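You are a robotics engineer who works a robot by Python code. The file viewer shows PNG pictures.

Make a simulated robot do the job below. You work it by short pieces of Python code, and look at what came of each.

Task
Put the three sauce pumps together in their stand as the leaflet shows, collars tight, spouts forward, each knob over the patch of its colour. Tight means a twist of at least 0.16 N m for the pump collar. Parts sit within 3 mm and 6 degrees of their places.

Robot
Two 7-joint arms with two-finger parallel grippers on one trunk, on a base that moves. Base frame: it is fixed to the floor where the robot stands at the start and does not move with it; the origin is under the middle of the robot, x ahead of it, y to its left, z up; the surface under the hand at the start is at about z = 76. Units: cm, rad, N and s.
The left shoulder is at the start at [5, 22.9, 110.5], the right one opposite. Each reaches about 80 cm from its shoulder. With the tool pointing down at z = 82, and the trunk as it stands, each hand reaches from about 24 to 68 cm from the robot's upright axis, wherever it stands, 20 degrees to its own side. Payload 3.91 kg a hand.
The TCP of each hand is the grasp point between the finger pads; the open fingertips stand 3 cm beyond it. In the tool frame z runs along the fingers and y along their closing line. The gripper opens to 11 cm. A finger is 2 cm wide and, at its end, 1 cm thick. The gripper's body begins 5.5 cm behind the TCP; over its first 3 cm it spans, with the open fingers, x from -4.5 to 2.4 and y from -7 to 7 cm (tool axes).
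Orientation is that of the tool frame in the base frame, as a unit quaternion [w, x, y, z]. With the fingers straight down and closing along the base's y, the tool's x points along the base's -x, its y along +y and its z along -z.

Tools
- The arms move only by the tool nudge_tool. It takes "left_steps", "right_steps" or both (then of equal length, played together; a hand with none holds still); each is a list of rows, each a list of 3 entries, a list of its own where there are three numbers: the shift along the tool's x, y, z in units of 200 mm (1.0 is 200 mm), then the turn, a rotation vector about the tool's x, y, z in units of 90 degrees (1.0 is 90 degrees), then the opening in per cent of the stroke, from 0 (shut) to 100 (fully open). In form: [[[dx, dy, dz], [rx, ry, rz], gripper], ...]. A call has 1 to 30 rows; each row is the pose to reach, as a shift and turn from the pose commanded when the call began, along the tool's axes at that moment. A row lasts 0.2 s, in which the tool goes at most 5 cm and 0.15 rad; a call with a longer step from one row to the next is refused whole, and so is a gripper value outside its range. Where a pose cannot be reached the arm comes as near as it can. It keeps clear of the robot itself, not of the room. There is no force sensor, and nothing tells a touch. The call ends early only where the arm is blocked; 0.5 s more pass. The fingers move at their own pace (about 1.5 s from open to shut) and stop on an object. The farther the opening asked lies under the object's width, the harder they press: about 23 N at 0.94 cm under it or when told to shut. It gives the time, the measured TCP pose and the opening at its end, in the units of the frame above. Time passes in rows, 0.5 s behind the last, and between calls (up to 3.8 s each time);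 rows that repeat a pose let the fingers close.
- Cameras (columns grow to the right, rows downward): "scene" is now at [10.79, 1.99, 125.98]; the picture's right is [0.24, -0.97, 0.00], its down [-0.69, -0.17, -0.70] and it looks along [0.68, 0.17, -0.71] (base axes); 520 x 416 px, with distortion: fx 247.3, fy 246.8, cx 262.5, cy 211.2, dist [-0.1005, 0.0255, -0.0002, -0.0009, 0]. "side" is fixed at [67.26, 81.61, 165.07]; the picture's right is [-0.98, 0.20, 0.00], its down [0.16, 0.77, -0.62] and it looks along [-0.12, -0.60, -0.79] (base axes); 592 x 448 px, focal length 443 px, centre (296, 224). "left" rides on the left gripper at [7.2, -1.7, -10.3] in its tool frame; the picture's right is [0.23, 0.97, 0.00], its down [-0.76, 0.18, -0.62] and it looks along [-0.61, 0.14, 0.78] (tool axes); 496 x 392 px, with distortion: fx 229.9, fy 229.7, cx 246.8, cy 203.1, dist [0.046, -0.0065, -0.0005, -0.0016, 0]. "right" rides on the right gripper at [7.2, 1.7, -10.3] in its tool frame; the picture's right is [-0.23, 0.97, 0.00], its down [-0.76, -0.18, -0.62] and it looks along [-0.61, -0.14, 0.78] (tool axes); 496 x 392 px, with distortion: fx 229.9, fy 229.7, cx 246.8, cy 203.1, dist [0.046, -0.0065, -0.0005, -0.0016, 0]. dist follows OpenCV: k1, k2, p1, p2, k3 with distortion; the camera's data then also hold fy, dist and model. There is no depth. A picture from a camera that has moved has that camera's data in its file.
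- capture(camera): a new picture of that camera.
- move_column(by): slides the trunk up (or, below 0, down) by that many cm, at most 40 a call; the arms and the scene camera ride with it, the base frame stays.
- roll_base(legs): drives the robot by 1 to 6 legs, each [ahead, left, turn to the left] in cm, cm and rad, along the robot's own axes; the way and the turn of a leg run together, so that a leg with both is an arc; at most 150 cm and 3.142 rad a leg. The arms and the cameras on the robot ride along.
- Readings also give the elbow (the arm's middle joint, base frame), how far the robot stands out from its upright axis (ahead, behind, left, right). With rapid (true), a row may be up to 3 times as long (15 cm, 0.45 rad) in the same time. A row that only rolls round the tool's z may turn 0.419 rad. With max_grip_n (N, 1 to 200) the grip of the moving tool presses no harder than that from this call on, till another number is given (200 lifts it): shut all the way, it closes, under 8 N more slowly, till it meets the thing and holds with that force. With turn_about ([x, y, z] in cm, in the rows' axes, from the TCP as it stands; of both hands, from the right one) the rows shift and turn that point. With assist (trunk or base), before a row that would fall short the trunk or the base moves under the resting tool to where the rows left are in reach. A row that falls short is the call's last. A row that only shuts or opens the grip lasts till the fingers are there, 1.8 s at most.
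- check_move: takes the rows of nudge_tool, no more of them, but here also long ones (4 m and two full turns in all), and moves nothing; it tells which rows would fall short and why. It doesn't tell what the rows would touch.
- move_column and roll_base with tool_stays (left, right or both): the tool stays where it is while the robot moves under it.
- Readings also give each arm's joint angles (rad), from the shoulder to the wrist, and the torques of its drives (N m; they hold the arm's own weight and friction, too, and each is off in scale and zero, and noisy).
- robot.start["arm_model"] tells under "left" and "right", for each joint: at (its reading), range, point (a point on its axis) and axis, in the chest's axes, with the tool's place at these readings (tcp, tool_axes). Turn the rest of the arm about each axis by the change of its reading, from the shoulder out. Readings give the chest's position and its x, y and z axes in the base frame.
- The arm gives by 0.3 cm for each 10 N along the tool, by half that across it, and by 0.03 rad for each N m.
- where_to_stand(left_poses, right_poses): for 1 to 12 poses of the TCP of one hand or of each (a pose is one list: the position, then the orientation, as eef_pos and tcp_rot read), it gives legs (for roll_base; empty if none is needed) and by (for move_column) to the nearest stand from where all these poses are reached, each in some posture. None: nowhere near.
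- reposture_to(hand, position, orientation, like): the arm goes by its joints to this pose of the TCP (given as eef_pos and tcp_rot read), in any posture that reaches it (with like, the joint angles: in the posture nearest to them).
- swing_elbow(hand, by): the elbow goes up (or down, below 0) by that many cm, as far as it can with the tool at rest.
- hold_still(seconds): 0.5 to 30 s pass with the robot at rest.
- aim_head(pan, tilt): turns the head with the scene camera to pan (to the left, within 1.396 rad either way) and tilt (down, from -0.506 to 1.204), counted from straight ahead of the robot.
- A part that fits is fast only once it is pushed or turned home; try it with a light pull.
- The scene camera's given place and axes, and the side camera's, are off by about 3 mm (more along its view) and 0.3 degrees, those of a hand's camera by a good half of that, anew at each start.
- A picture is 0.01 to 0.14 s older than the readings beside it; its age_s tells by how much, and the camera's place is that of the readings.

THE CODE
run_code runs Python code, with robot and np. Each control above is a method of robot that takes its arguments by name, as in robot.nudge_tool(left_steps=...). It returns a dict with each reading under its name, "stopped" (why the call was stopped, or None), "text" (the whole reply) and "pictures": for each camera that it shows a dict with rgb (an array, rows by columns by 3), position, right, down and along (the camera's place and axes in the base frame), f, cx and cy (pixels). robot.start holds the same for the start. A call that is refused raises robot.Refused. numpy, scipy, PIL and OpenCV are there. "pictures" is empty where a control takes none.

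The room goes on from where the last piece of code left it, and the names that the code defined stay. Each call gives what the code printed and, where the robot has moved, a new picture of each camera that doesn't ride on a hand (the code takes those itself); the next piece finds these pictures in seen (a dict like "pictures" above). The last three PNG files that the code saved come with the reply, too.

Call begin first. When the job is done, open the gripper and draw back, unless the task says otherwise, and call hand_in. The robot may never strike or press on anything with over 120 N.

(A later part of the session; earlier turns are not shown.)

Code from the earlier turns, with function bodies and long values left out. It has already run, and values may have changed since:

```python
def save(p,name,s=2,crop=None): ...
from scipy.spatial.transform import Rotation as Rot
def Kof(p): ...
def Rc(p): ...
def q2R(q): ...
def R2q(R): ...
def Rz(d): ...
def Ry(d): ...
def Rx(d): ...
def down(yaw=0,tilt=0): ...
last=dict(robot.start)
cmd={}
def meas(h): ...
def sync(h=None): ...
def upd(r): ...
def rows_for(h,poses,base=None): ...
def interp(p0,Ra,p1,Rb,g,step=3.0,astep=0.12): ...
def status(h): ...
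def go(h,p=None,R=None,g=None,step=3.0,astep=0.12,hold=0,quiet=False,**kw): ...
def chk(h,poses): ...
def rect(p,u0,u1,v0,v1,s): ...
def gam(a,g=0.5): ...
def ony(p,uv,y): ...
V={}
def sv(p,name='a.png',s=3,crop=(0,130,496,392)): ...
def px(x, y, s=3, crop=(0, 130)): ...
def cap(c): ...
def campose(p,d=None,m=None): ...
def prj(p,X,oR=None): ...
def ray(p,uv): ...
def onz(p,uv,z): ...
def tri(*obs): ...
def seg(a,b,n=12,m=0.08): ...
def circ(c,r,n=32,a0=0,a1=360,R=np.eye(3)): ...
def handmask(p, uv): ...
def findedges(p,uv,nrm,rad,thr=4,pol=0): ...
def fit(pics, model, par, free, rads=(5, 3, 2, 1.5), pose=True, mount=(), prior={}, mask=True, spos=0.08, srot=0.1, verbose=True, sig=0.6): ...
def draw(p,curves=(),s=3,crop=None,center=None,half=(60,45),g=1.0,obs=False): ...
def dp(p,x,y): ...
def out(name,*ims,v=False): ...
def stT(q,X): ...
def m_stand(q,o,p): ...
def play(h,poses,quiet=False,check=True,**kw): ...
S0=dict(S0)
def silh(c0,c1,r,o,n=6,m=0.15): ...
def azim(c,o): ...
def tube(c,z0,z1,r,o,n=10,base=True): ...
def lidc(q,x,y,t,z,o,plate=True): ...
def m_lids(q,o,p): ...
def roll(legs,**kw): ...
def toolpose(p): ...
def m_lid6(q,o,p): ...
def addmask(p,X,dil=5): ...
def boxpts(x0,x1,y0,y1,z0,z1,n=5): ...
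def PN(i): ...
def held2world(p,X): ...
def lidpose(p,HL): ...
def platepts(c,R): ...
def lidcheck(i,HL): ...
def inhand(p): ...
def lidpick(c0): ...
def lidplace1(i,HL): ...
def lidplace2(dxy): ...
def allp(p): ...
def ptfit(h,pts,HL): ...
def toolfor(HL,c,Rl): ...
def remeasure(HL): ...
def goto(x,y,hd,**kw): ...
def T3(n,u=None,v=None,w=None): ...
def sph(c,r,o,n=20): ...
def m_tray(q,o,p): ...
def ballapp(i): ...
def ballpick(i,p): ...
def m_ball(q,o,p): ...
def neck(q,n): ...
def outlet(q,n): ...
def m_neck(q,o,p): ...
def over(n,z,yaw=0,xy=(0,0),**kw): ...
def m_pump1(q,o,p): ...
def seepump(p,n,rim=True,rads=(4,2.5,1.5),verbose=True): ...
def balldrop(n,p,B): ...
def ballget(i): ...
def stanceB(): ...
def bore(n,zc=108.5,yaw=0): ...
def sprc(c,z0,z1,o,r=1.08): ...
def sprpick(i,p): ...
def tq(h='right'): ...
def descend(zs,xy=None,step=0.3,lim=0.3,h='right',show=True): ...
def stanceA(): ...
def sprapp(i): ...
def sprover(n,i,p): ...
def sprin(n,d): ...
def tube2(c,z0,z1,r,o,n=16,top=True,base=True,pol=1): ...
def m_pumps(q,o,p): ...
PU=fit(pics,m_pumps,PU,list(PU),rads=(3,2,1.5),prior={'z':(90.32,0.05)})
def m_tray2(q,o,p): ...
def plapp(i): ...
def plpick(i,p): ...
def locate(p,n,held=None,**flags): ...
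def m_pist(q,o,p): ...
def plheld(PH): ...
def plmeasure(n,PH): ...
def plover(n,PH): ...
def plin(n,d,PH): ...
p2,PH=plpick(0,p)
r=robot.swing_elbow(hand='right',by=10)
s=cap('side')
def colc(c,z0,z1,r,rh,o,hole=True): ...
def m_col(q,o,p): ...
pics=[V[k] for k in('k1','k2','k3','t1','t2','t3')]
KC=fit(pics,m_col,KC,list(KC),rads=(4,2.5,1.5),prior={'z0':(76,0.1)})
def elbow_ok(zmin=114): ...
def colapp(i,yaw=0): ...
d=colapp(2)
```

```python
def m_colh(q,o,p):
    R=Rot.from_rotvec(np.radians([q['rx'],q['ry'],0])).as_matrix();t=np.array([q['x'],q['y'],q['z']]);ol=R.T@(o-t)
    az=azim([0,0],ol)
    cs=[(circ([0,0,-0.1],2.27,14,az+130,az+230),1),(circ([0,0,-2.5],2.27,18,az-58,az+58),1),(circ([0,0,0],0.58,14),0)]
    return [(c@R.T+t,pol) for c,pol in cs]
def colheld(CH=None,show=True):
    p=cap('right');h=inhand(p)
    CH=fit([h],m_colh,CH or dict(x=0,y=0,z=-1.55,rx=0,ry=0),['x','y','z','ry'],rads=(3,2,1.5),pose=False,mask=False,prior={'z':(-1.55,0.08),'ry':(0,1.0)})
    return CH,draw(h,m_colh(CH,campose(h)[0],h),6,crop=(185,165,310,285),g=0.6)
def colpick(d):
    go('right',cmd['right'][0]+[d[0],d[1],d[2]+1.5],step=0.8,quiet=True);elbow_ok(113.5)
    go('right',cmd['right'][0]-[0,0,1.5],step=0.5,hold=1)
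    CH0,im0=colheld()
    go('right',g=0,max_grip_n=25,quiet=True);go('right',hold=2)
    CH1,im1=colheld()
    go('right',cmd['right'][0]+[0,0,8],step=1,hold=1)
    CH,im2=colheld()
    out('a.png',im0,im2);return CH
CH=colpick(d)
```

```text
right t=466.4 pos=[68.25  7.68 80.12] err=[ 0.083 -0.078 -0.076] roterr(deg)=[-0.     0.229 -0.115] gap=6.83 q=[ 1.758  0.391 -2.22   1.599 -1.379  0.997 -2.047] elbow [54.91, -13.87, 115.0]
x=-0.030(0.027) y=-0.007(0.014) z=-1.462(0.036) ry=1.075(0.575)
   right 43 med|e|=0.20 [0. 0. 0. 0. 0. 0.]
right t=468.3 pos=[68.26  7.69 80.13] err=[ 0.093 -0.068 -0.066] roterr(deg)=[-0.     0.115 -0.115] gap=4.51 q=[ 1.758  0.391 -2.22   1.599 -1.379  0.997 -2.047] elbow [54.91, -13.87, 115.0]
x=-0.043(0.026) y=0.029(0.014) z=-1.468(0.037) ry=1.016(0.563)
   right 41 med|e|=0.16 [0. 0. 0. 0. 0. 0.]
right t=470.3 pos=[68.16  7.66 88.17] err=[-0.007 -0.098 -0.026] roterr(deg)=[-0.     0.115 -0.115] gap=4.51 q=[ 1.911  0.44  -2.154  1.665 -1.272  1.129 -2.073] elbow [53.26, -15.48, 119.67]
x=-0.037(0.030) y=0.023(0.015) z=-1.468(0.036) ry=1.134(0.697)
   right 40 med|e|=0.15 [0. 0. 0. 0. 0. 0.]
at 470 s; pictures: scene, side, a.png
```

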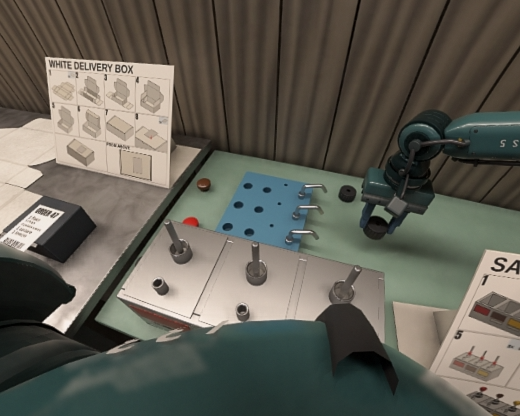

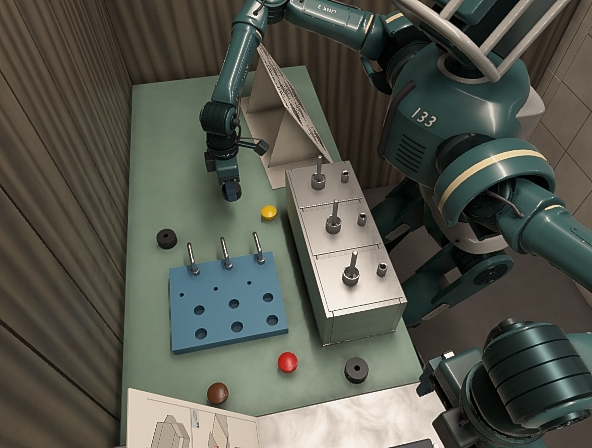

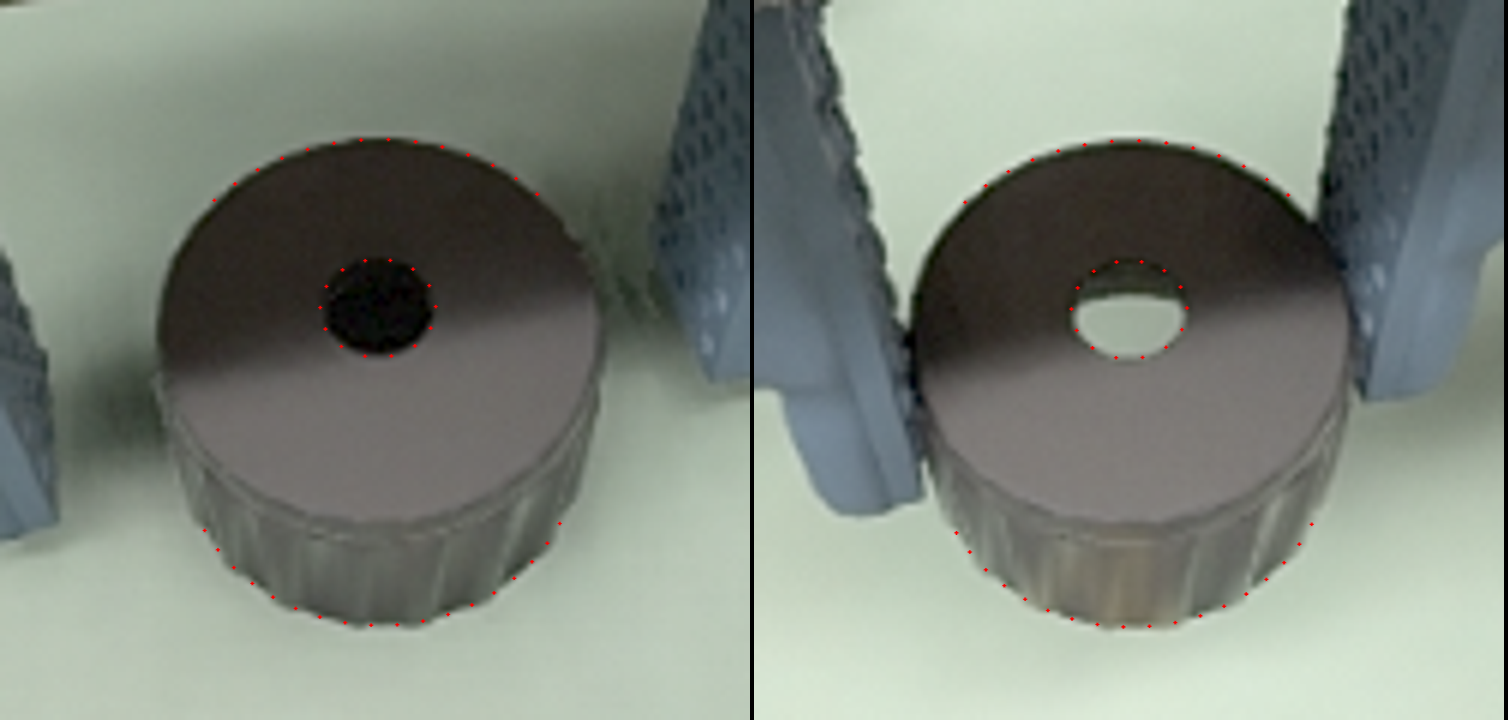

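```python
def rodc(q,n,o,z0=93.2):
    b=np.array([PU['x'+n],PU['y'+n],90.0]);t=np.array([q['rx'+n],q['ry'+n],q['rz'+n]])
    ax=(t-b)/np.linalg.norm(t-b);b2=b+ax*(z0-90)
    az=azim(t,o)
    return silh(b2,t-ax*0.5,0.5,o,8,0.05)+[circ(t,0.37,12)]
RO={}
for n in 'RML': RO.update({'rx'+n:PU['x'+n],'ry'+n:PU['y'+n],'rz'+n:99.27})
RODS='RML'
def rodhull(n): return np.vstack([circ([PU['x'+n],PU['y'+n],91],0.55,8),circ([RO['rx'+n],RO['ry'+n],99.3],0.55,8)])
def colhull(CH): return np.vstack([circ([CH['x'],CH['y'],CH['z']],2.3,16),circ([CH['x'],CH['y'],CH['z']-2.55],2.3,16)])
def m_rods(q,o,p): return sum([rodc(q,n,o) for n in p.get('rods','RML')],[])
def rodviews(n,held,yaws=(0,-90)):
    ps=[]
    for yaw in yaws:
        c=np.array([PU['x'+n],PU['y'+n],105.5])+Rz(yaw)@[4.5,0,0]
        go('right',c,down(yaw,0),step=2.5,hold=1,quiet=True)
        p=cap('right');addmask(p,held2world(p,held),5);m0=p['mask'].copy()
        for k in RODS: addmask(p,rodhull(k),5)
        locate(p,n);p['mask']=m0;p['rods']=n;ps.append(p)
    q=fit(ps,m_rods,RO,['rx'+n,'ry'+n,'rz'+n],rads=(5,3,2,1.5),pose=False,prior={'rz'+n:(99.27,0.1)})
    RO.update(q);print('rod top - neck',RO['rx'+n]-PU['x'+n],RO['ry'+n]-PU['y'+n])
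    out('a.png',*[draw(p,m_rods(RO,campose(p)[0],p)+m_pumps(PU,campose(p)[0],p),8,center=[PU['x'+n],PU['y'+n],96],half=(45,55),g=0.7) for p in ps])
    return ps
go('right',[66,10,106],step=2,quiet=True)
ps=rodviews('R',colhull(CH))
```

```text
located: n=69 med=0.33 d= [ 0.044 -0.001  0.029  0.039 -0.048 -0.11 ] true-cmd [-0.201 -0.168 -0.021] rot [ 0.092  0.101 -0.252]
  located: n=69 med=0.17 d= [ 0.105  0.047  0.052  0.011 -0.02   0.01 ] true-cmd [-0.06  -0.022  0.022] rot [ 0.048  0.129 -0.108]
rxR=48.290(0.014) ryR=14.500(0.014) rzR=99.162(0.072)
   right 21 med|e|=0.24 [ 0.044 -0.001  0.029  0.039 -0.048 -0.11 ]
   right 25 med|e|=0.25 [ 0.105  0.047  0.052  0.011 -0.02   0.01 ]
rod top - neck 0.05674849503986934 0.0010850643745143884
at 478 s; pictures: scene, side, a.png
```

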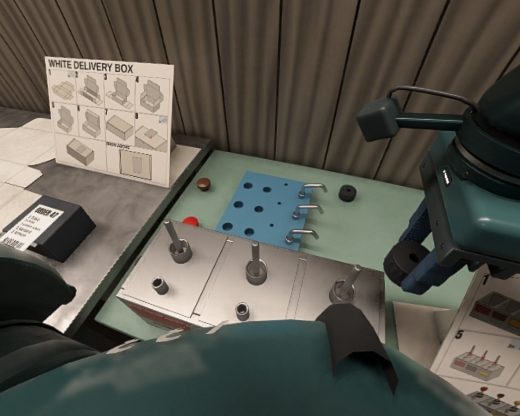

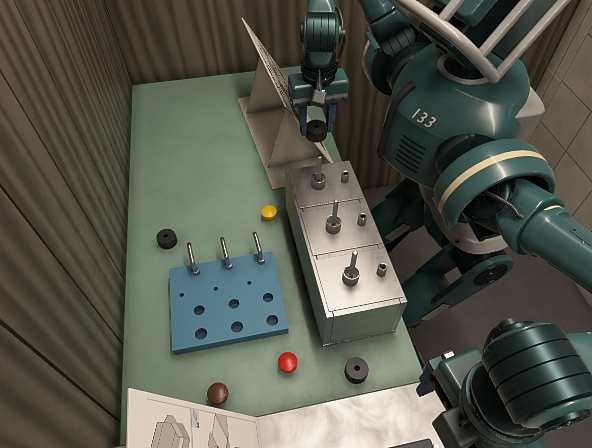

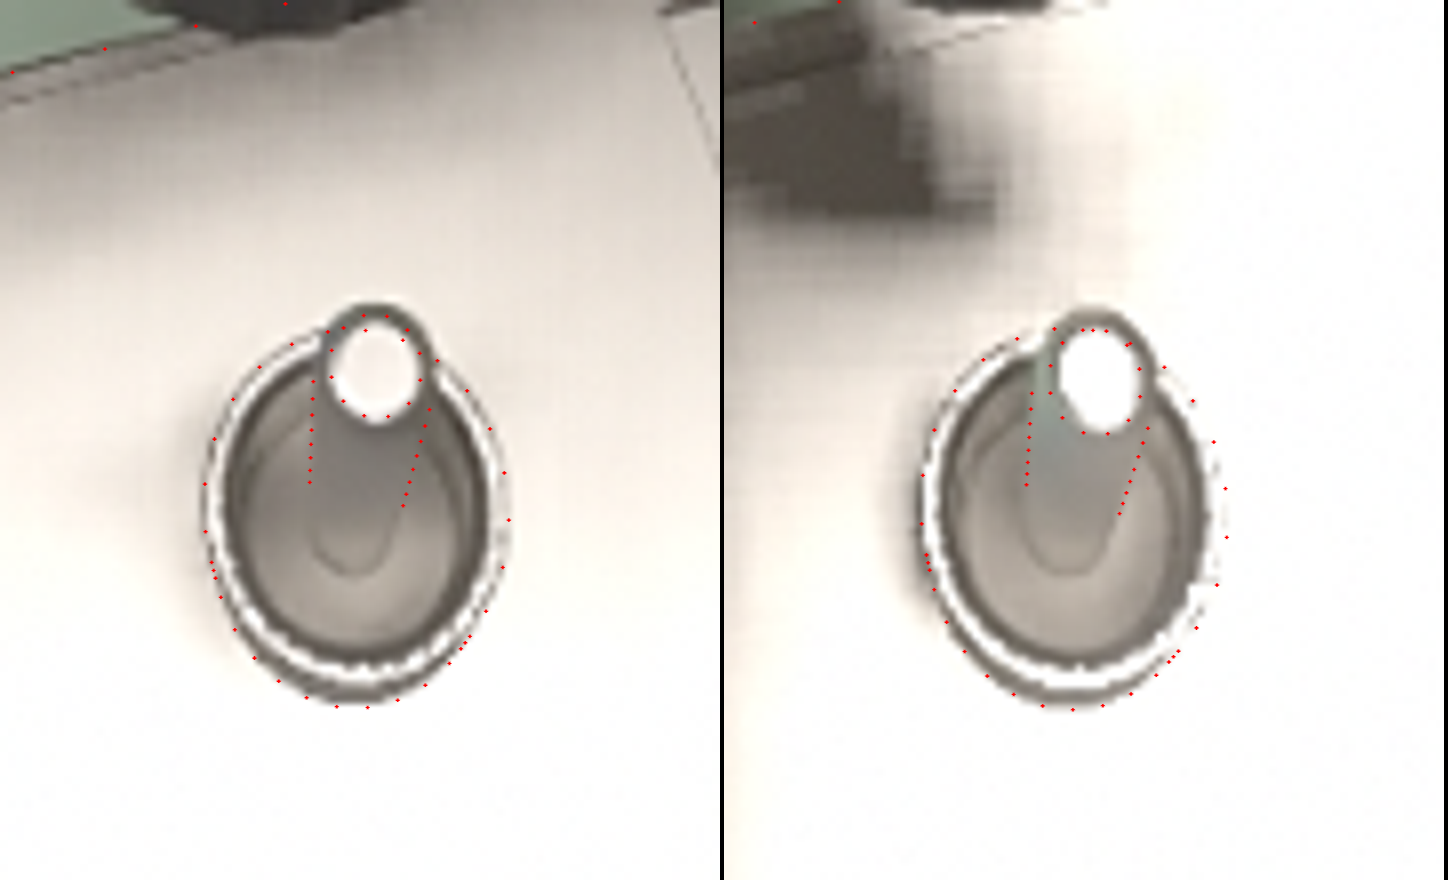

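```python
def colmeasure(n,CH,tgt='rod'):
    p=cap('right');addmask(p,held2world(p,colhull(CH)),5)
    for k in RODS: addmask(p,rodhull(k),5)
    locate(p,n)
    b=held2world(p,[CH['x'],CH['y'],CH['z']]);t=np.array([RO['rx'+n],RO['ry'+n]]) if tgt=='rod' else neck(PU,n)[:2]
    d=t-b[:2];print('collar top',b,'d',d)
    im=draw(p,m_pumps(PU,campose(p)[0],p)+[circ([RO['rx'+n],RO['ry'+n],99.25],0.37,12)],5,crop=(185,165,315,392),g=0.6)
    return d,im
def colover(n,CH):
    over(n,105.5,yaw=0,step=2.5,quiet=True,xy=(0.2,0.1))
    over(n,102.3,step=1,hold=1,xy=(0.2,0.1))
    d,im1=colmeasure(n,CH)
    assert np.abs(d).max()<0.5
    dz=101.65-(toolpose(cap('right'))[0][2])
    go('right',cmd['right'][0]+[*d,-0.6],step=0.3,hold=1)
    d,im2=colmeasure(n,CH)
    out('a.png',im1,im2);return d
d=colover('R',CH)
```

```text
right t=482.1 pos=[ 48.5   14.59 102.26] err=[ 0.067 -0.009 -0.04 ] roterr(deg)=[-0.229  0.    -0.115] gap=4.51 q=[ 2.25   0.421 -1.789  2.211 -1.016  1.292 -1.497] elbow [48.72, -14.19, 128.42]
  located: n=86 med=0.21 d= [-0.046 -0.001 -0.01  -0.002  0.011 -0.041] true-cmd [-0.215 -0.097 -0.015] rot [-0.177 -0.144 -0.169]
collar top [ 48.185  14.52  100.817] d [ 0.105 -0.02 ]
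right t=483.1 pos=[ 48.48  14.67 101.69] err=[-0.058  0.091 -0.01 ] roterr(deg)=[-0.229  0.    -0.115] gap=4.51 q=[ 2.238  0.417 -1.801  2.217 -1.037  1.279 -1.492] elbow [48.98, -14.4, 128.36]
  located: n=85 med=0.18 d= [ 0.043 -0.03   0.    -0.022  0.008  0.006] true-cmd [-0.175 -0.072 -0.113] rot [-0.204 -0.078 -0.157]
collar top [ 48.329  14.524 100.119] d [-0.039 -0.024]
at 483 s; pictures: scene, side, a.png
```

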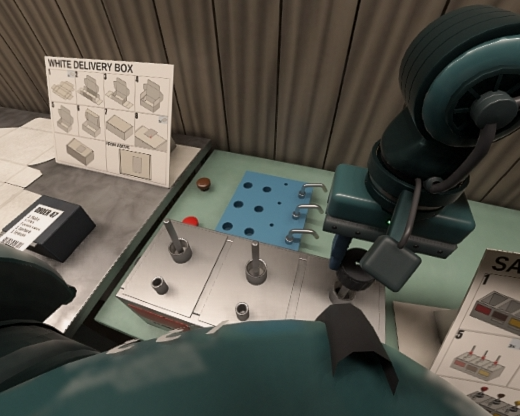

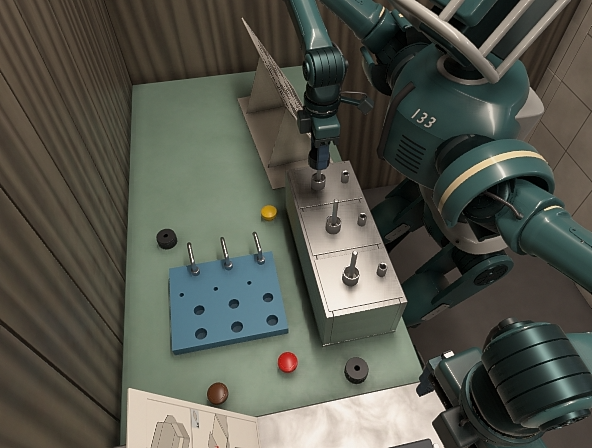

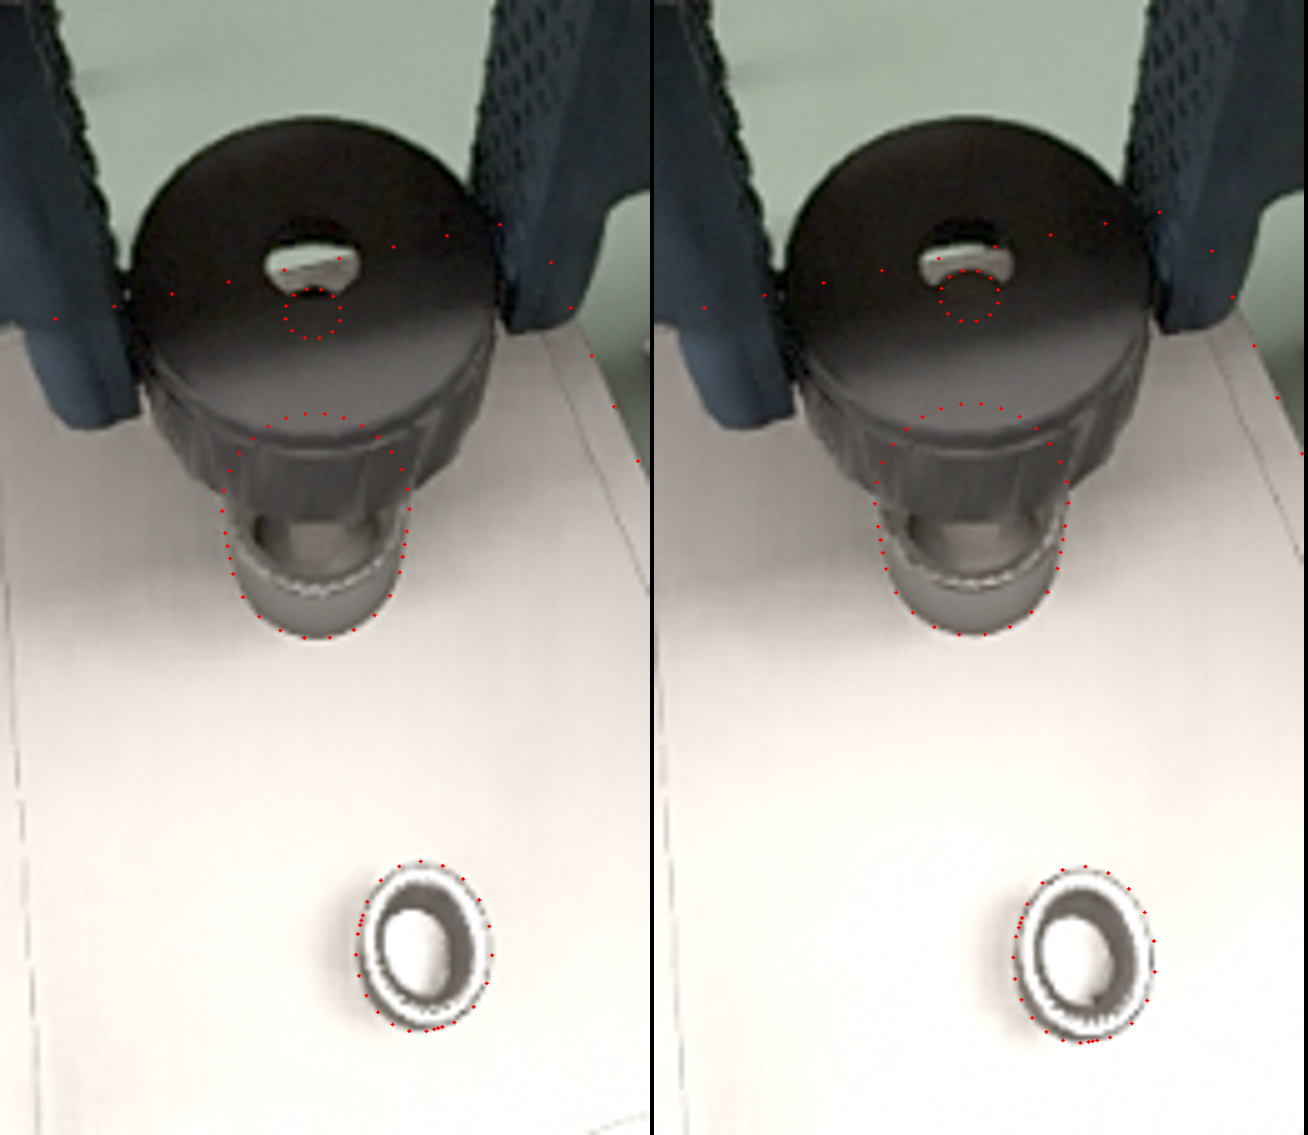

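```python
ok=descend([101.3,101.0,100.6,100,99,97.5],xy=[-0.02,-0.02],lim=0.3)
d,im=colmeasure('R',CH,'neck')
out('a.png',im)
```

```text
z 101.30 dev [ 0.04 -0.26  0.11] dtq [-0.64 -0.68 -0.34  0.14 -0.08 -0.03  0.01] gap 4.51
  z 101.00 dev [-0.12 -0.13  0.11] dtq [-0.56 -0.66 -0.45  0.18 -0.09 -0.01  0.02] gap 4.51
  z 100.60 dev [-0.07 -0.17  0.03] dtq [-0.76 -0.78 -0.37  0.13 -0.06 -0.01  0.  ] gap 4.51
  z 100.00 dev [ 0.12 -0.07  0.05] dtq [-0.47 -0.75 -0.33  0.24 -0.06 -0.02 -0.01] gap 4.51
  z 99.00 dev [-0.05 -0.07  0.19] dtq [-0.38 -0.69 -0.41  0.43 -0.05 -0.01  0.01] gap 4.51
  z 97.50 dev [-0.13 -0.28  0.02] dtq [ 0.06 -0.34  0.04  0.51  0.08  0.11 -0.06] gap 4.51
  located: n=74 med=0.18 d= [-0.048 -0.002  0.066  0.01   0.035 -0.015] true-cmd [-0.194 -0.168 -0.097] rot [-0.137 -0.063 -0.184]
collar top [48.289 14.41  95.935] d [-0.056  0.089]
at 489 s; pictures: scene, side, a.png
```

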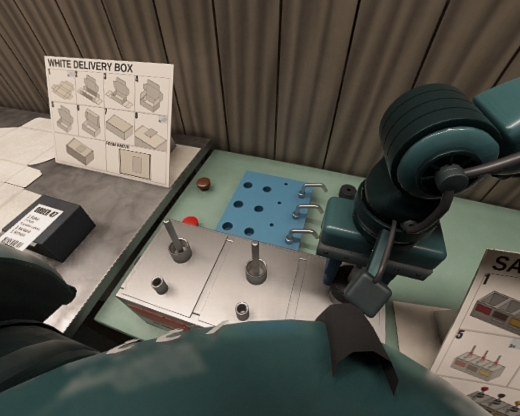

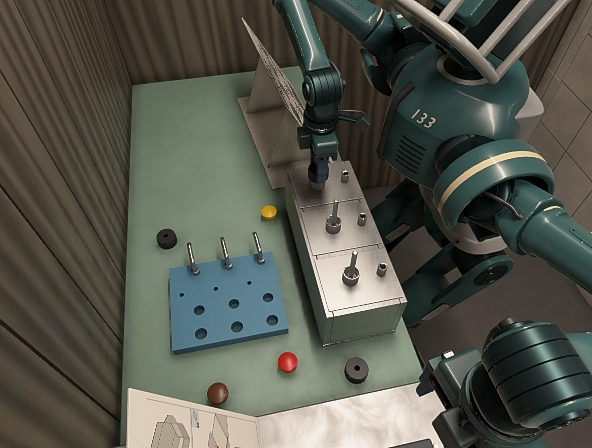

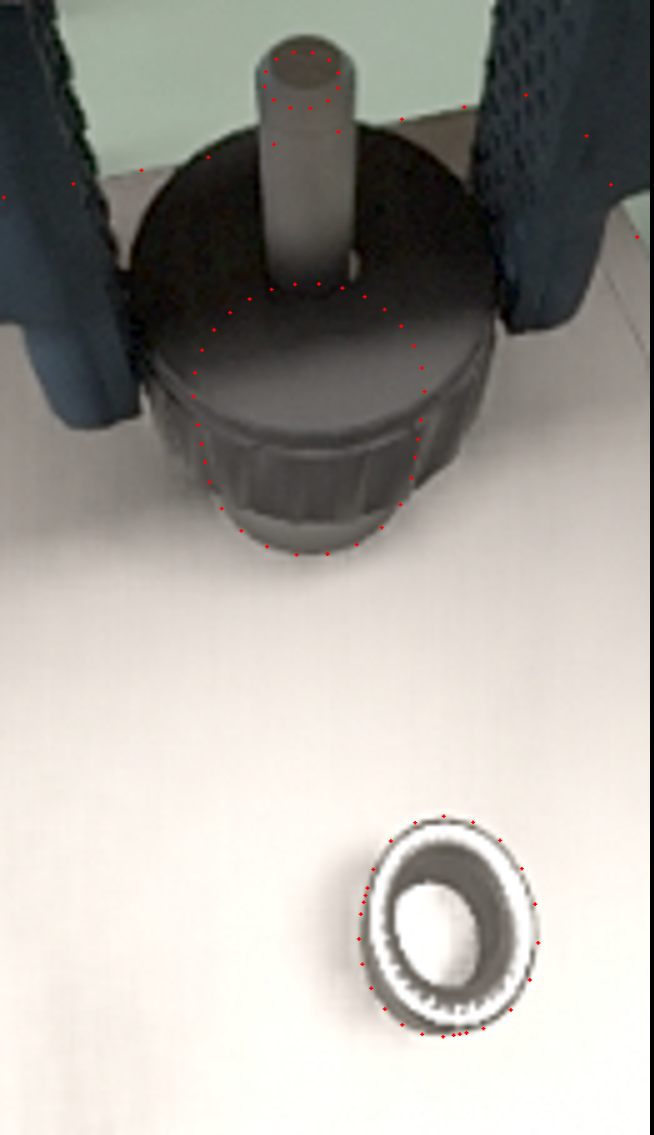

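```python
def quick(n,held,**flags):
    p=cap('right');addmask(p,held2world(p,held),5)
    for k in RODS: addmask(p,rodhull(k),5)
    p.update(flags);fit([p],m_pumps,PU,[],rads=(3,1.5),verbose=False)
    t,R=toolpose(p);return p,t,R
go('right',cmd['right'][0]+[-0.05,0.09,0],hold=1,quiet=True)
t0=tq()
for z in(97.0,96.7,96.4,96.1,95.8,95.5,95.2,94.9):
    go('right',cmd['right'][0]*[1,1,0]+[0,0,z],step=0.3,hold=1,quiet=True)
    p,t,R=quick('R',colhull(CH));print(z,t,'dev',t-cmd['right'][0],'dtq',tq()-t0)
    if t[2]-z>0.15: break
CH2,im=colheld(CH)
out('a.png',draw(p,m_pumps(PU,campose(p)[0],p),4,crop=(120,135,400,392),g=0.6))
```

```text
97.0 [48.259 14.586 96.927] dev [-0.21  -0.063 -0.073] dtq [ 0.12  0.08 -0.17  0.12 -0.04 -0.06  0.03]
96.7 [48.255 14.574 96.698] dev [-0.213 -0.075 -0.002] dtq [-0.11 -0.04 -0.27  0.42 -0.14 -0.12  0.05]
96.4 [48.251 14.572 96.375] dev [-0.217 -0.077 -0.025] dtq [ 0.1   0.1  -0.07  0.47 -0.09 -0.09  0.04]
96.1 [48.283 14.486 96.049] dev [-0.185 -0.163 -0.051] dtq [ 0.11  0.91 -0.18  0.53 -0.05 -0.05 -0.02]
95.8 [48.257 14.464 95.747] dev [-0.212 -0.184 -0.053] dtq [ 0.25  0.26 -0.17  0.61 -0.07 -0.06  0.02]
95.5 [48.224 14.482 95.646] dev [-0.245 -0.167  0.146] dtq [-1.04 -0.53 -1.05  0.47 -0.11 -0.13  0.04]
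95.2 [48.219 14.485 95.633] dev [-0.249 -0.164  0.433] dtq [-1.68 -0.79 -2.01  1.14  0.03 -0.19 -0.05]
x=-0.104(0.038) y=0.032(0.016) z=-1.460(0.042) ry=-0.047(0.903)
   right 28 med|e|=0.21 [0. 0. 0. 0. 0. 0.]
at 493 s; pictures: scene, side, a.png
```

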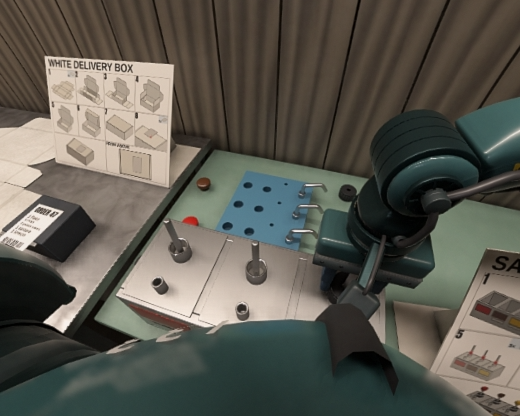

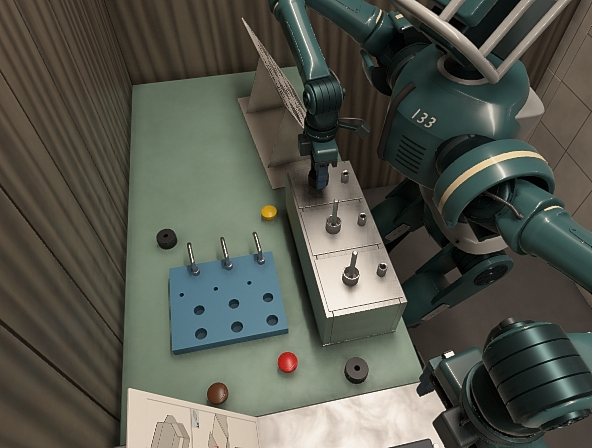

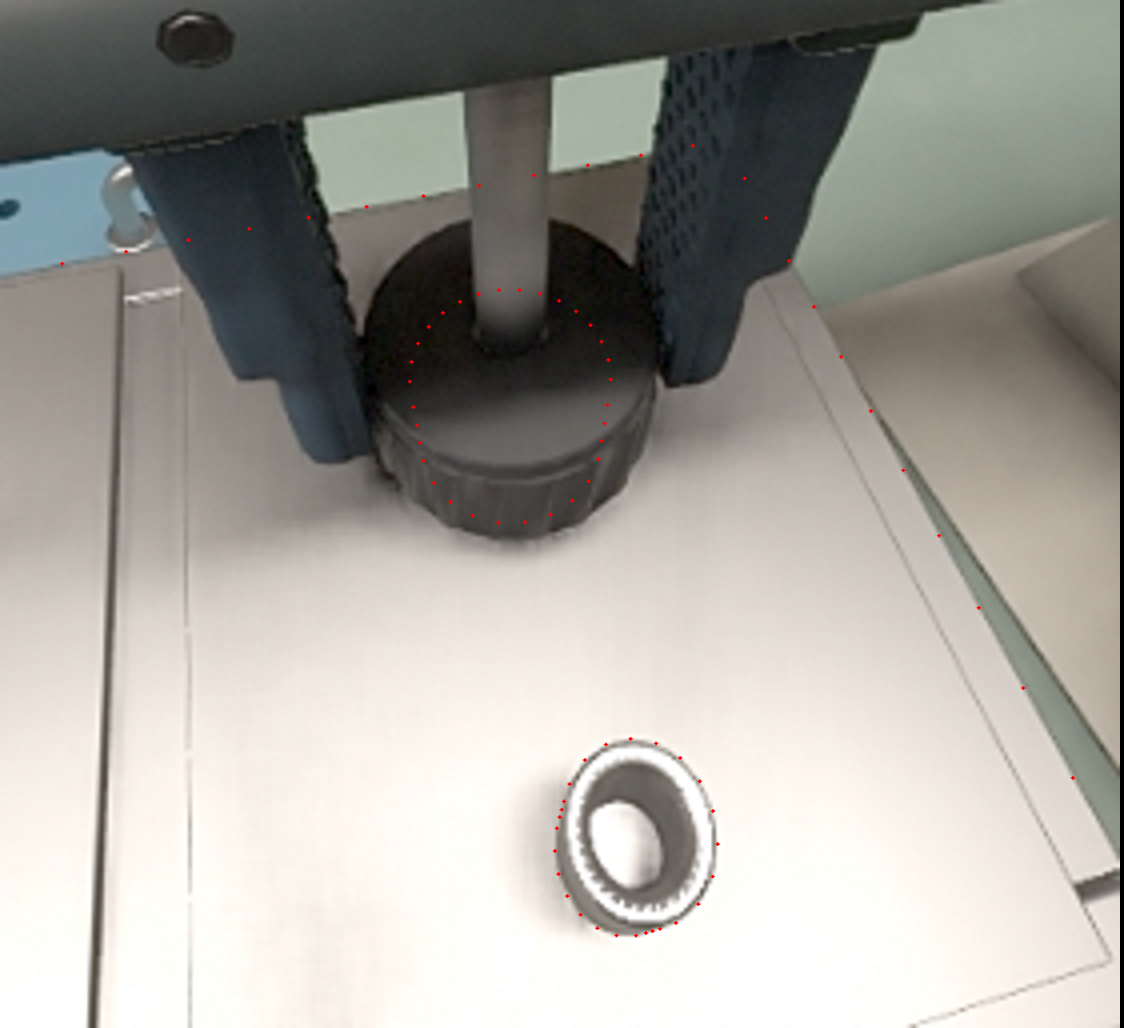

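```python
def yawof(R): return np.degrees(np.arctan2(-R[1,0],-R[0,0]))
YAW=0.
def turn(n,dy,z=None,astep=0.1,look=True):
    global YAW
    YAW+=dy;c=cmd['right'][0].copy()
    if z is not None: c[2]=z
    go('right',c,down(YAW,0),astep=astep,quiet=True)
    T=tq();t,R=toolpose(cap('right'))
    e=(yawof(meas('right')[1])-YAW+180)%360-180
    print('yaw %.0f err %.2f cmdz %.2f'%(YAW,e,c[2]),'cam',t,'meas',meas('right')[0],'tq',T,'gap',last['right_finger_gap'],'q7',last['right_joint angles'][6])
    return T,t
sref=cap('side')
for k in range(4): turn('R',-15,95.3)
p=cap('right');s=cap('side')
out('a.png',draw(p,m_pumps(PU,campose(p)[0],p),3,g=0.6))
out('b.png',draw(sref,[],8,crop=(280,140,370,240)),draw(s,[],8,crop=(280,140,370,240)))
```

```text
yaw -15 err 0.07 cmdz 95.30 cam [48.272 14.423 95.65 ] meas [48.39 14.57 95.68] tq [ 7.14 -1.48  2.78 -1.1  -0.24 -0.81  0.04] gap 4.5 q7 -1.168
yaw -30 err 0.09 cmdz 95.30 cam [48.229 14.487 95.6  ] meas [48.38 14.56 95.66] tq [ 7.58 -1.12  2.75 -2.21 -0.41 -1.    0.04] gap 4.51 q7 -0.915
yaw -45 err 0.33 cmdz 95.30 cam [48.275 14.602 95.692] meas [48.35 14.57 95.5 ] tq [ 8.07 -0.72  2.97 -2.39 -0.34 -0.83  0.01] gap 4.51 q7 -0.682
yaw -60 err 0.26 cmdz 95.30 cam [48.2   14.532 95.623] meas [48.33 14.57 95.49] tq [ 8.01 -0.91  2.83 -2.4  -0.36 -0.85  0.03] gap 4.48 q7 -0.436
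at 497 s; pictures: scene, side, a.png, b.png
```

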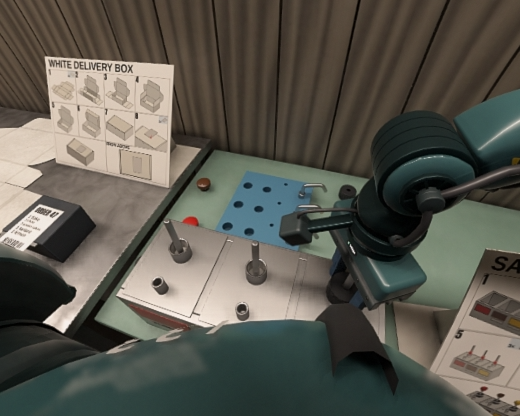

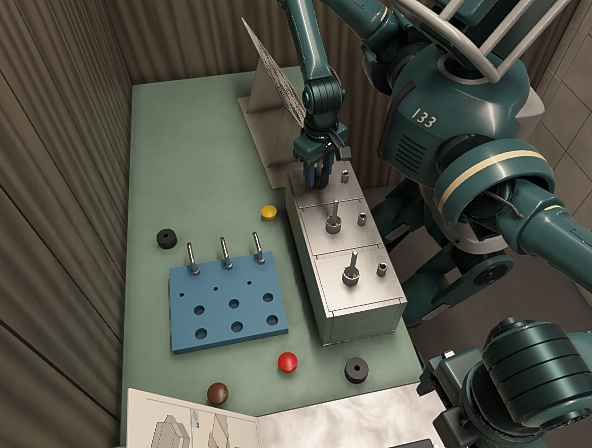

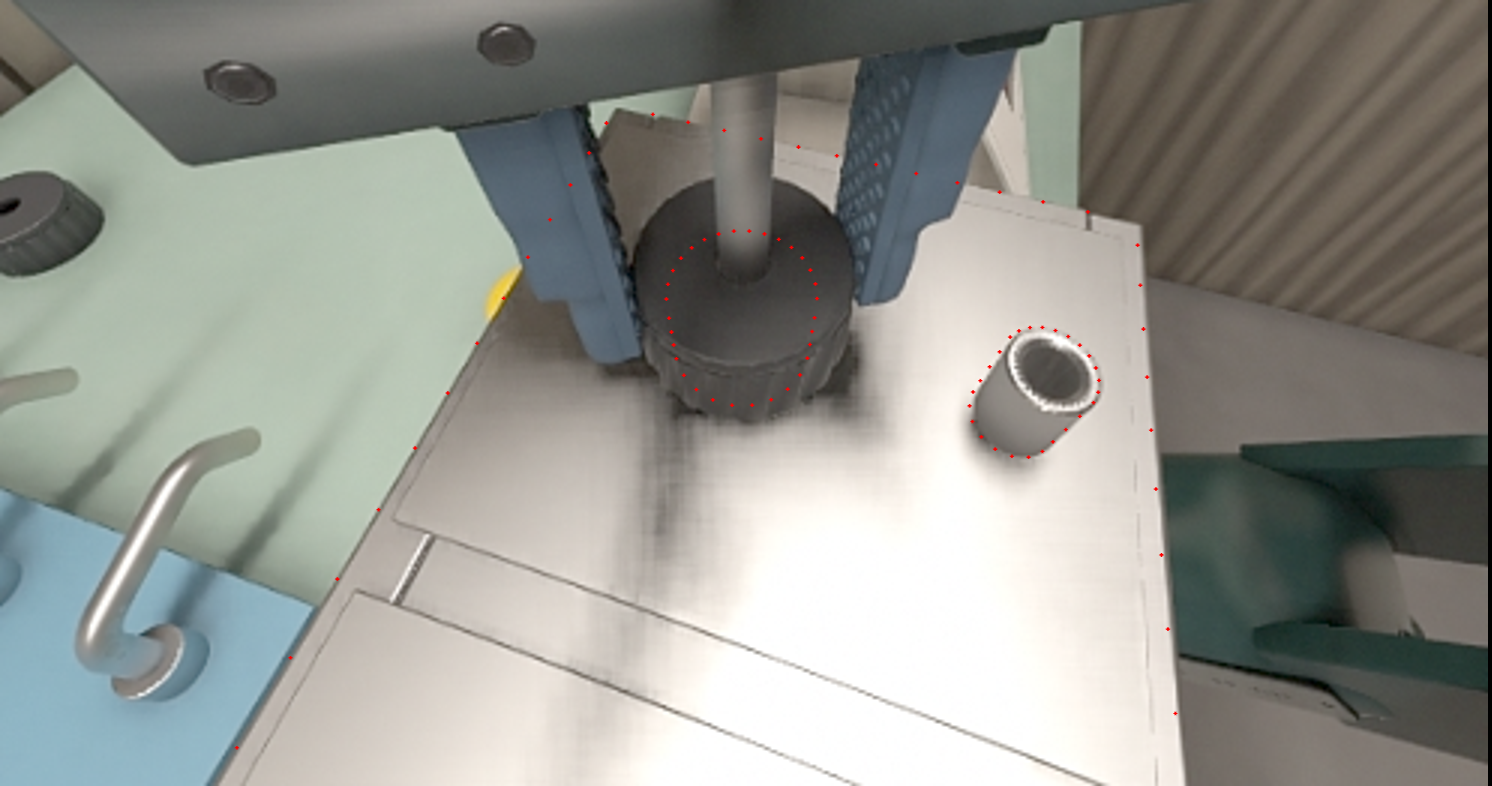

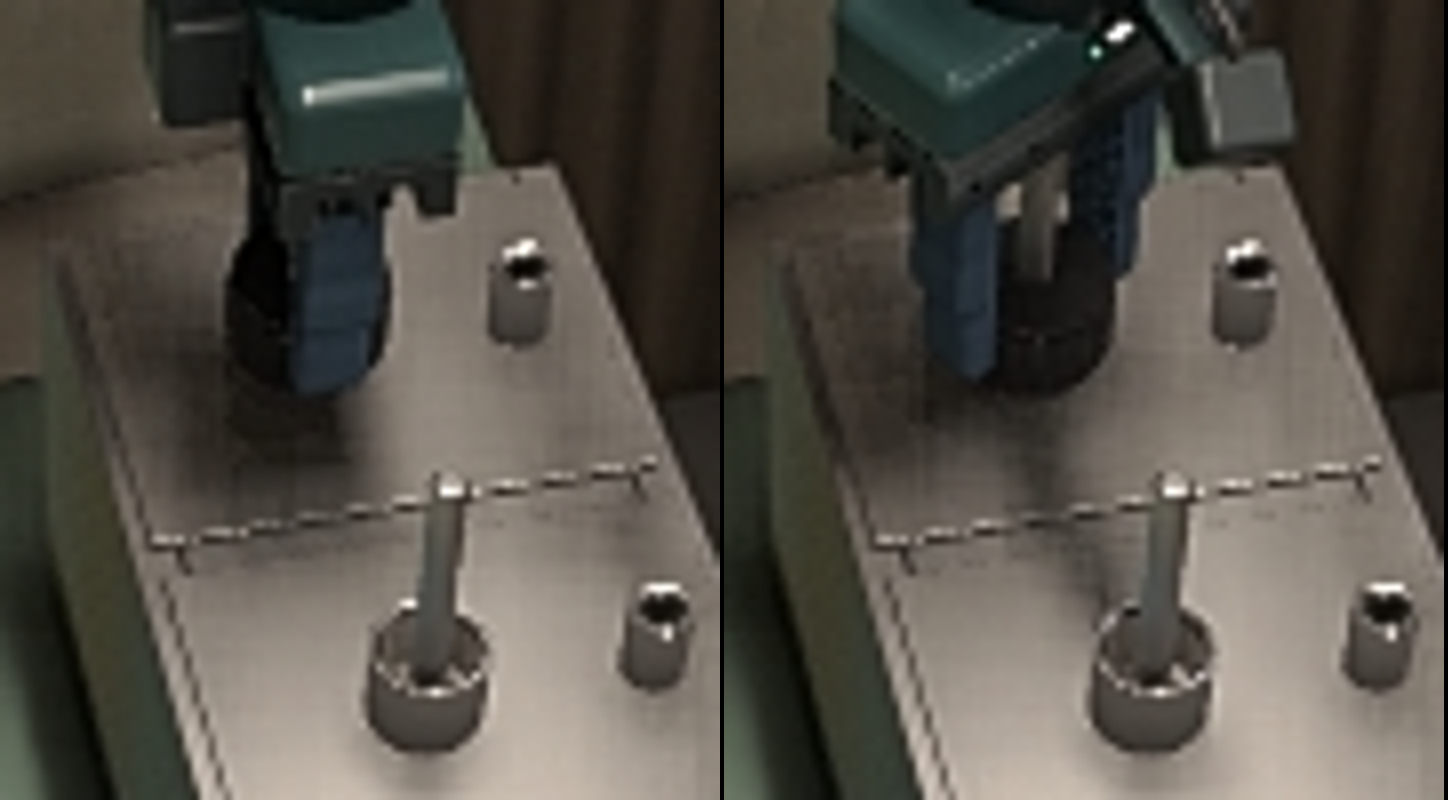

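```python
def screw(n,ymin,z,dy=-15,lim=0.14,press=0.3):
    zs=[]
    while YAW+dy>=ymin and last['right_joint angles'][6]<2.72:
        T,t=turn(n,dy,z)
        zs.append(0.5*(t[2]+meas('right')[0][2]))
        z=min(z,np.mean(zs[-3:])-press)
        if T[6]>lim: print('torque rises');return z,True
    return z,False
z,hit=screw('R',-240,95.27)
p,t,R=quick('R',colhull(CH));print(t,p['d'])
s=cap('side')
out('a.png',draw(p,m_pumps(PU,campose(p)[0],p),3,g=0.6))
out('b.png',draw(sref,[],8,crop=(280,140,370,240)),draw(s,[],8,crop=(280,140,370,240)))
```

```text
yaw -75 err -0.14 cmdz 95.27 cam [48.215 14.362 95.682] meas [48.23 14.46 95.59] tq [ 8.1  -0.66  2.87 -2.66 -0.36 -0.88  0.03] gap 4.48 q7 -0.195
yaw -90 err 0.16 cmdz 95.27 cam [48.28  14.533 95.554] meas [48.2  14.49 95.55] tq [ 7.75 -0.53  2.67 -2.22 -0.42 -0.83  0.02] gap 4.47 q7 0.04
yaw -105 err 0.05 cmdz 95.27 cam [48.122 14.532 95.444] meas [48.33 14.59 95.48] tq [ 7.9  -0.25  1.91 -2.89 -0.71 -0.63  0.03] gap 4.42 q7 0.265
yaw -120 err 0.16 cmdz 95.25 cam [48.302 14.55  95.48 ] meas [48.34 14.59 95.46] tq [ 7.01 -0.05  1.69 -3.19 -0.47 -0.29  0.03] gap 4.42 q7 0.49
yaw -135 err 0.03 cmdz 95.19 cam [48.174 14.518 95.52 ] meas [48.32 14.59 95.45] tq [ 6.91  0.89  1.15 -3.22 -0.69 -0.61 -0.03] gap 4.41 q7 0.71
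yaw -150 err 0.02 cmdz 95.17 cam [48.289 14.578 95.405] meas [48.35 14.58 95.42] tq [ 7.6   0.57  1.34 -3.58 -0.66 -0.32  0.01] gap 4.41 q7 0.901
yaw -165 err 0.52 cmdz 95.16 cam [48.192 14.68  95.491] meas [48.36 14.58 95.4 ] tq [ 7.13  1.55  1.01 -3.34 -0.45 -0.72  0.01] gap 4.41 q7 1.089
yaw -180 err 0.00 cmdz 95.15 cam [48.201 14.618 95.359] meas [48.34 14.61 95.38] tq [ 6.95  1.15  0.56 -3.46 -0.42 -0.75  0.  ] gap 4.41 q7 1.286
yaw -195 err 0.07 cmdz 95.11 cam [48.266 14.543 95.465] meas [48.2  14.72 95.32] tq [ 6.92  1.13  0.3  -3.5  -0.47 -0.64  0.03] gap 4.41 q7 1.515
yaw -210 err -0.13 cmdz 95.10 cam [48.185 14.754 95.302] meas [48.2  14.74 95.29] tq [ 6.35  1.22  0.4  -3.72 -0.55 -0.56  0.02] gap 4.41 q7 1.782
yaw -225 err 0.08 cmdz 95.05 cam [48.166 14.536 95.298] meas [48.2  14.74 95.27] tq [ 6.82  1.55  0.17 -3.33 -0.48 -0.78  0.02] gap 4.41 q7 2.005
yaw -240 err 0.15 cmdz 95.02 cam [48.366 14.574 95.206] meas [48.33 14.5  95.18] tq [ 6.39  1.46  0.41 -2.66 -0.28 -0.52  0.02] gap 4.41 q7 2.278
[48.293 14.613 95.346] [-0.072  0.039  0.14  -0.007  0.035  0.033]
at 509 s; pictures: scene, side, a.png, b.png
```

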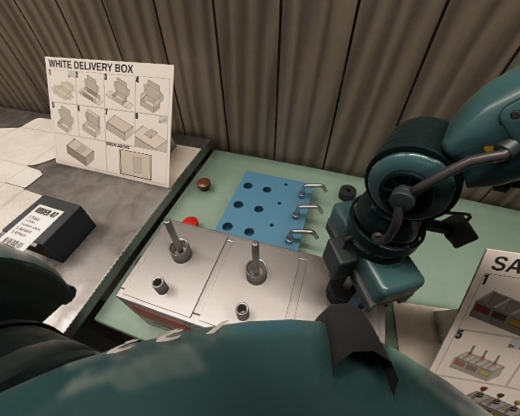

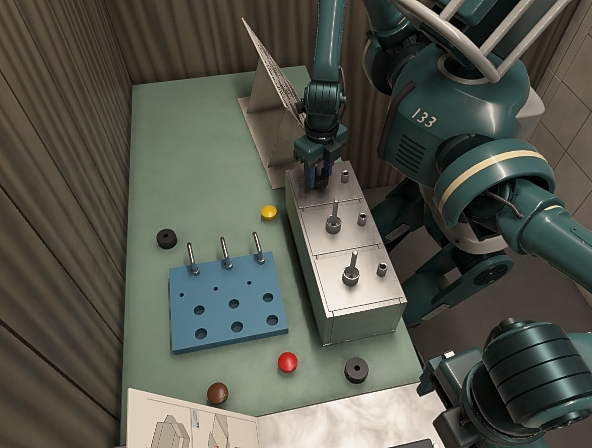

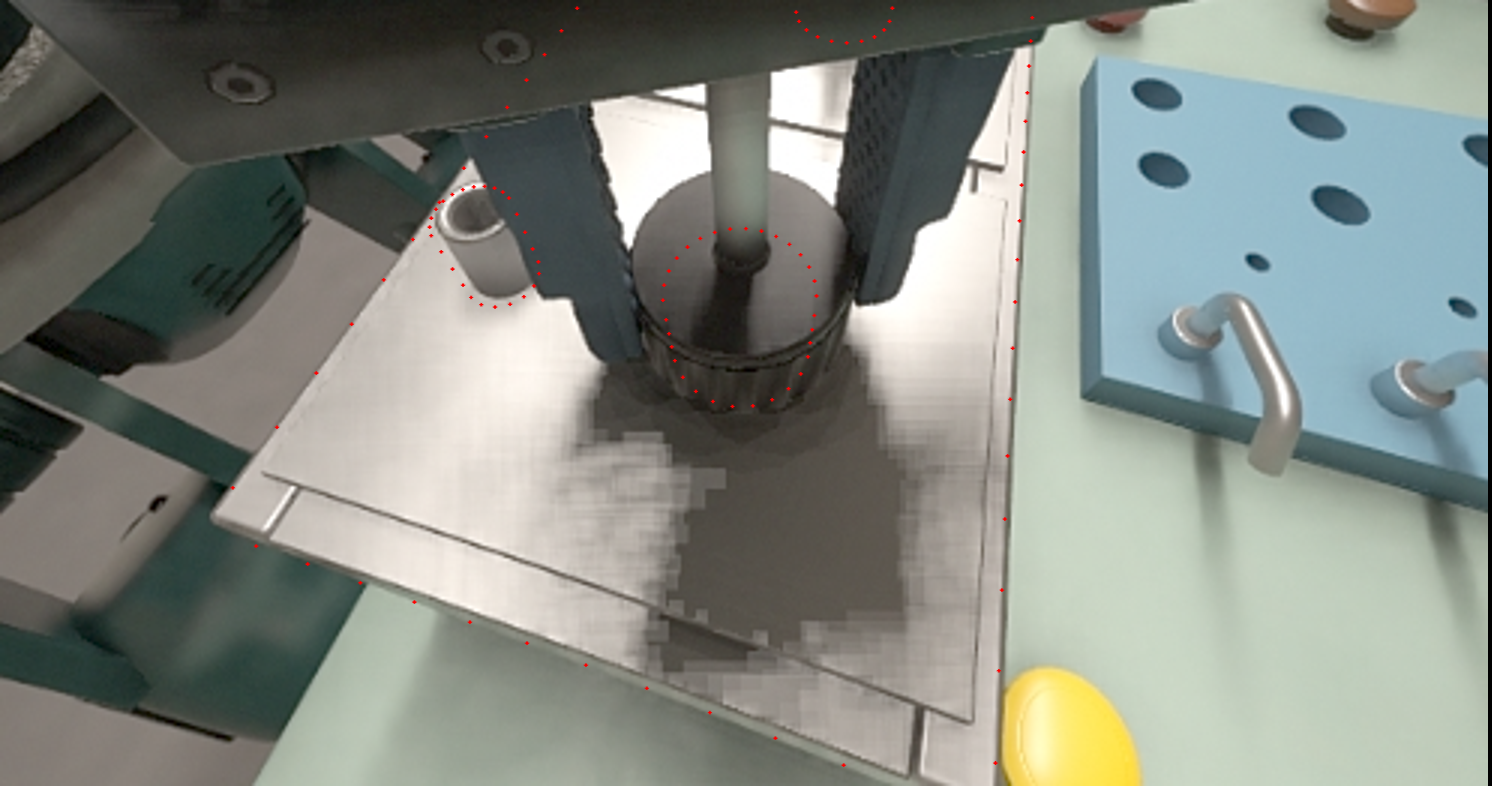

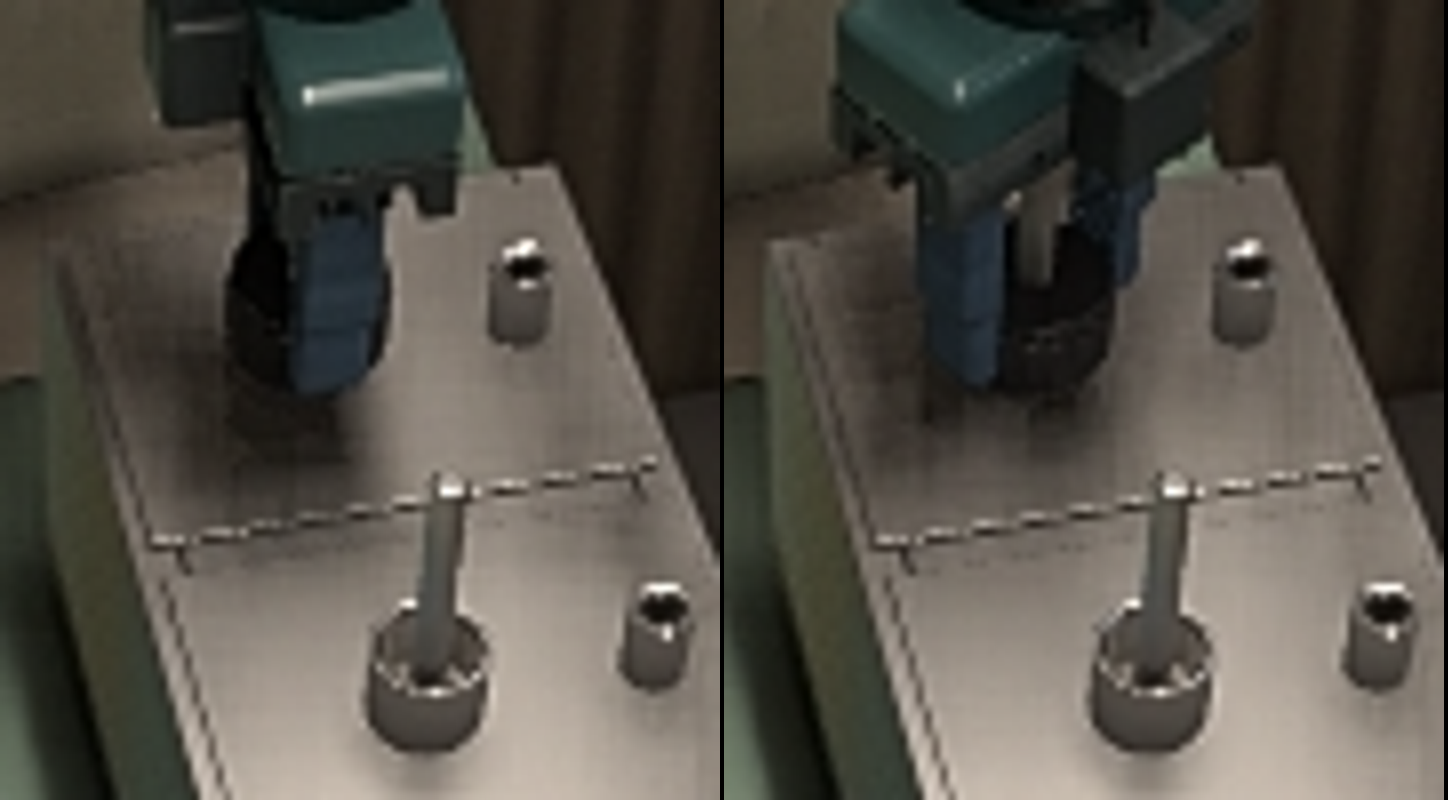

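```python
h=inhand(p);addmask(h,np.vstack([circ([0,0,-1],0.55,8),circ([0,0,4],0.55,8)]),3)
h['mask'][:]=0;addmask(h,np.vstack([circ([0,0,-0.9],0.6,8),circ([0,0,4],0.6,8)]),3)
CH2=fit([h],m_colh,dict(x=0,y=0,z=-1.2,rx=0,ry=0),['x','y','z','ry'],rads=(3,2,1.5),pose=False,prior={'x':(0,0.1),'ry':(0,1.0)})
im=draw(h,m_colh(CH2,campose(h)[0],h),6,crop=(185,165,310,285),g=0.6)
for z in(95.3,95.5,95.7,95.3):
    go('right',cmd['right'][0]*[1,1,0]+[0,0,z],step=0.2,hold=1,quiet=True)
    pp,t,R=quick('R',colhull(CH2),noneck='R');print(z,t,meas('right')[0],tq())
    if z==95.7: im2=draw(pp,[],6,crop=(185,165,310,285),g=0.6)
out('a.png',im,im2)
```

```text
x=0.035(0.076) y=0.030(0.028) z=-1.310(0.106) ry=-0.105(0.888)
   right 11 med|e|=0.11 [0. 0. 0. 0. 0. 0.]
95.3 [48.309 14.453 95.383] [48.34 14.53 95.18] [ 8.68  3.48  1.19 -4.2  -0.46 -0.29 -0.13]
95.5 [48.315 14.437 95.39 ] [48.35 14.51 95.2 ] [ 9.04  3.98  1.39 -4.67 -0.67 -0.24 -0.06]
95.7 [48.231 14.412 95.339] [48.2  14.57 95.32] [10.08  4.33  1.67 -4.87 -0.47 -0.06 -0.11]
95.3 [48.289 14.576 95.407] [48.21 14.6  95.22] [ 8.3   3.39  0.99 -4.26 -0.53 -0.23 -0.11]
at 511 s; pictures: scene, side, a.png
```

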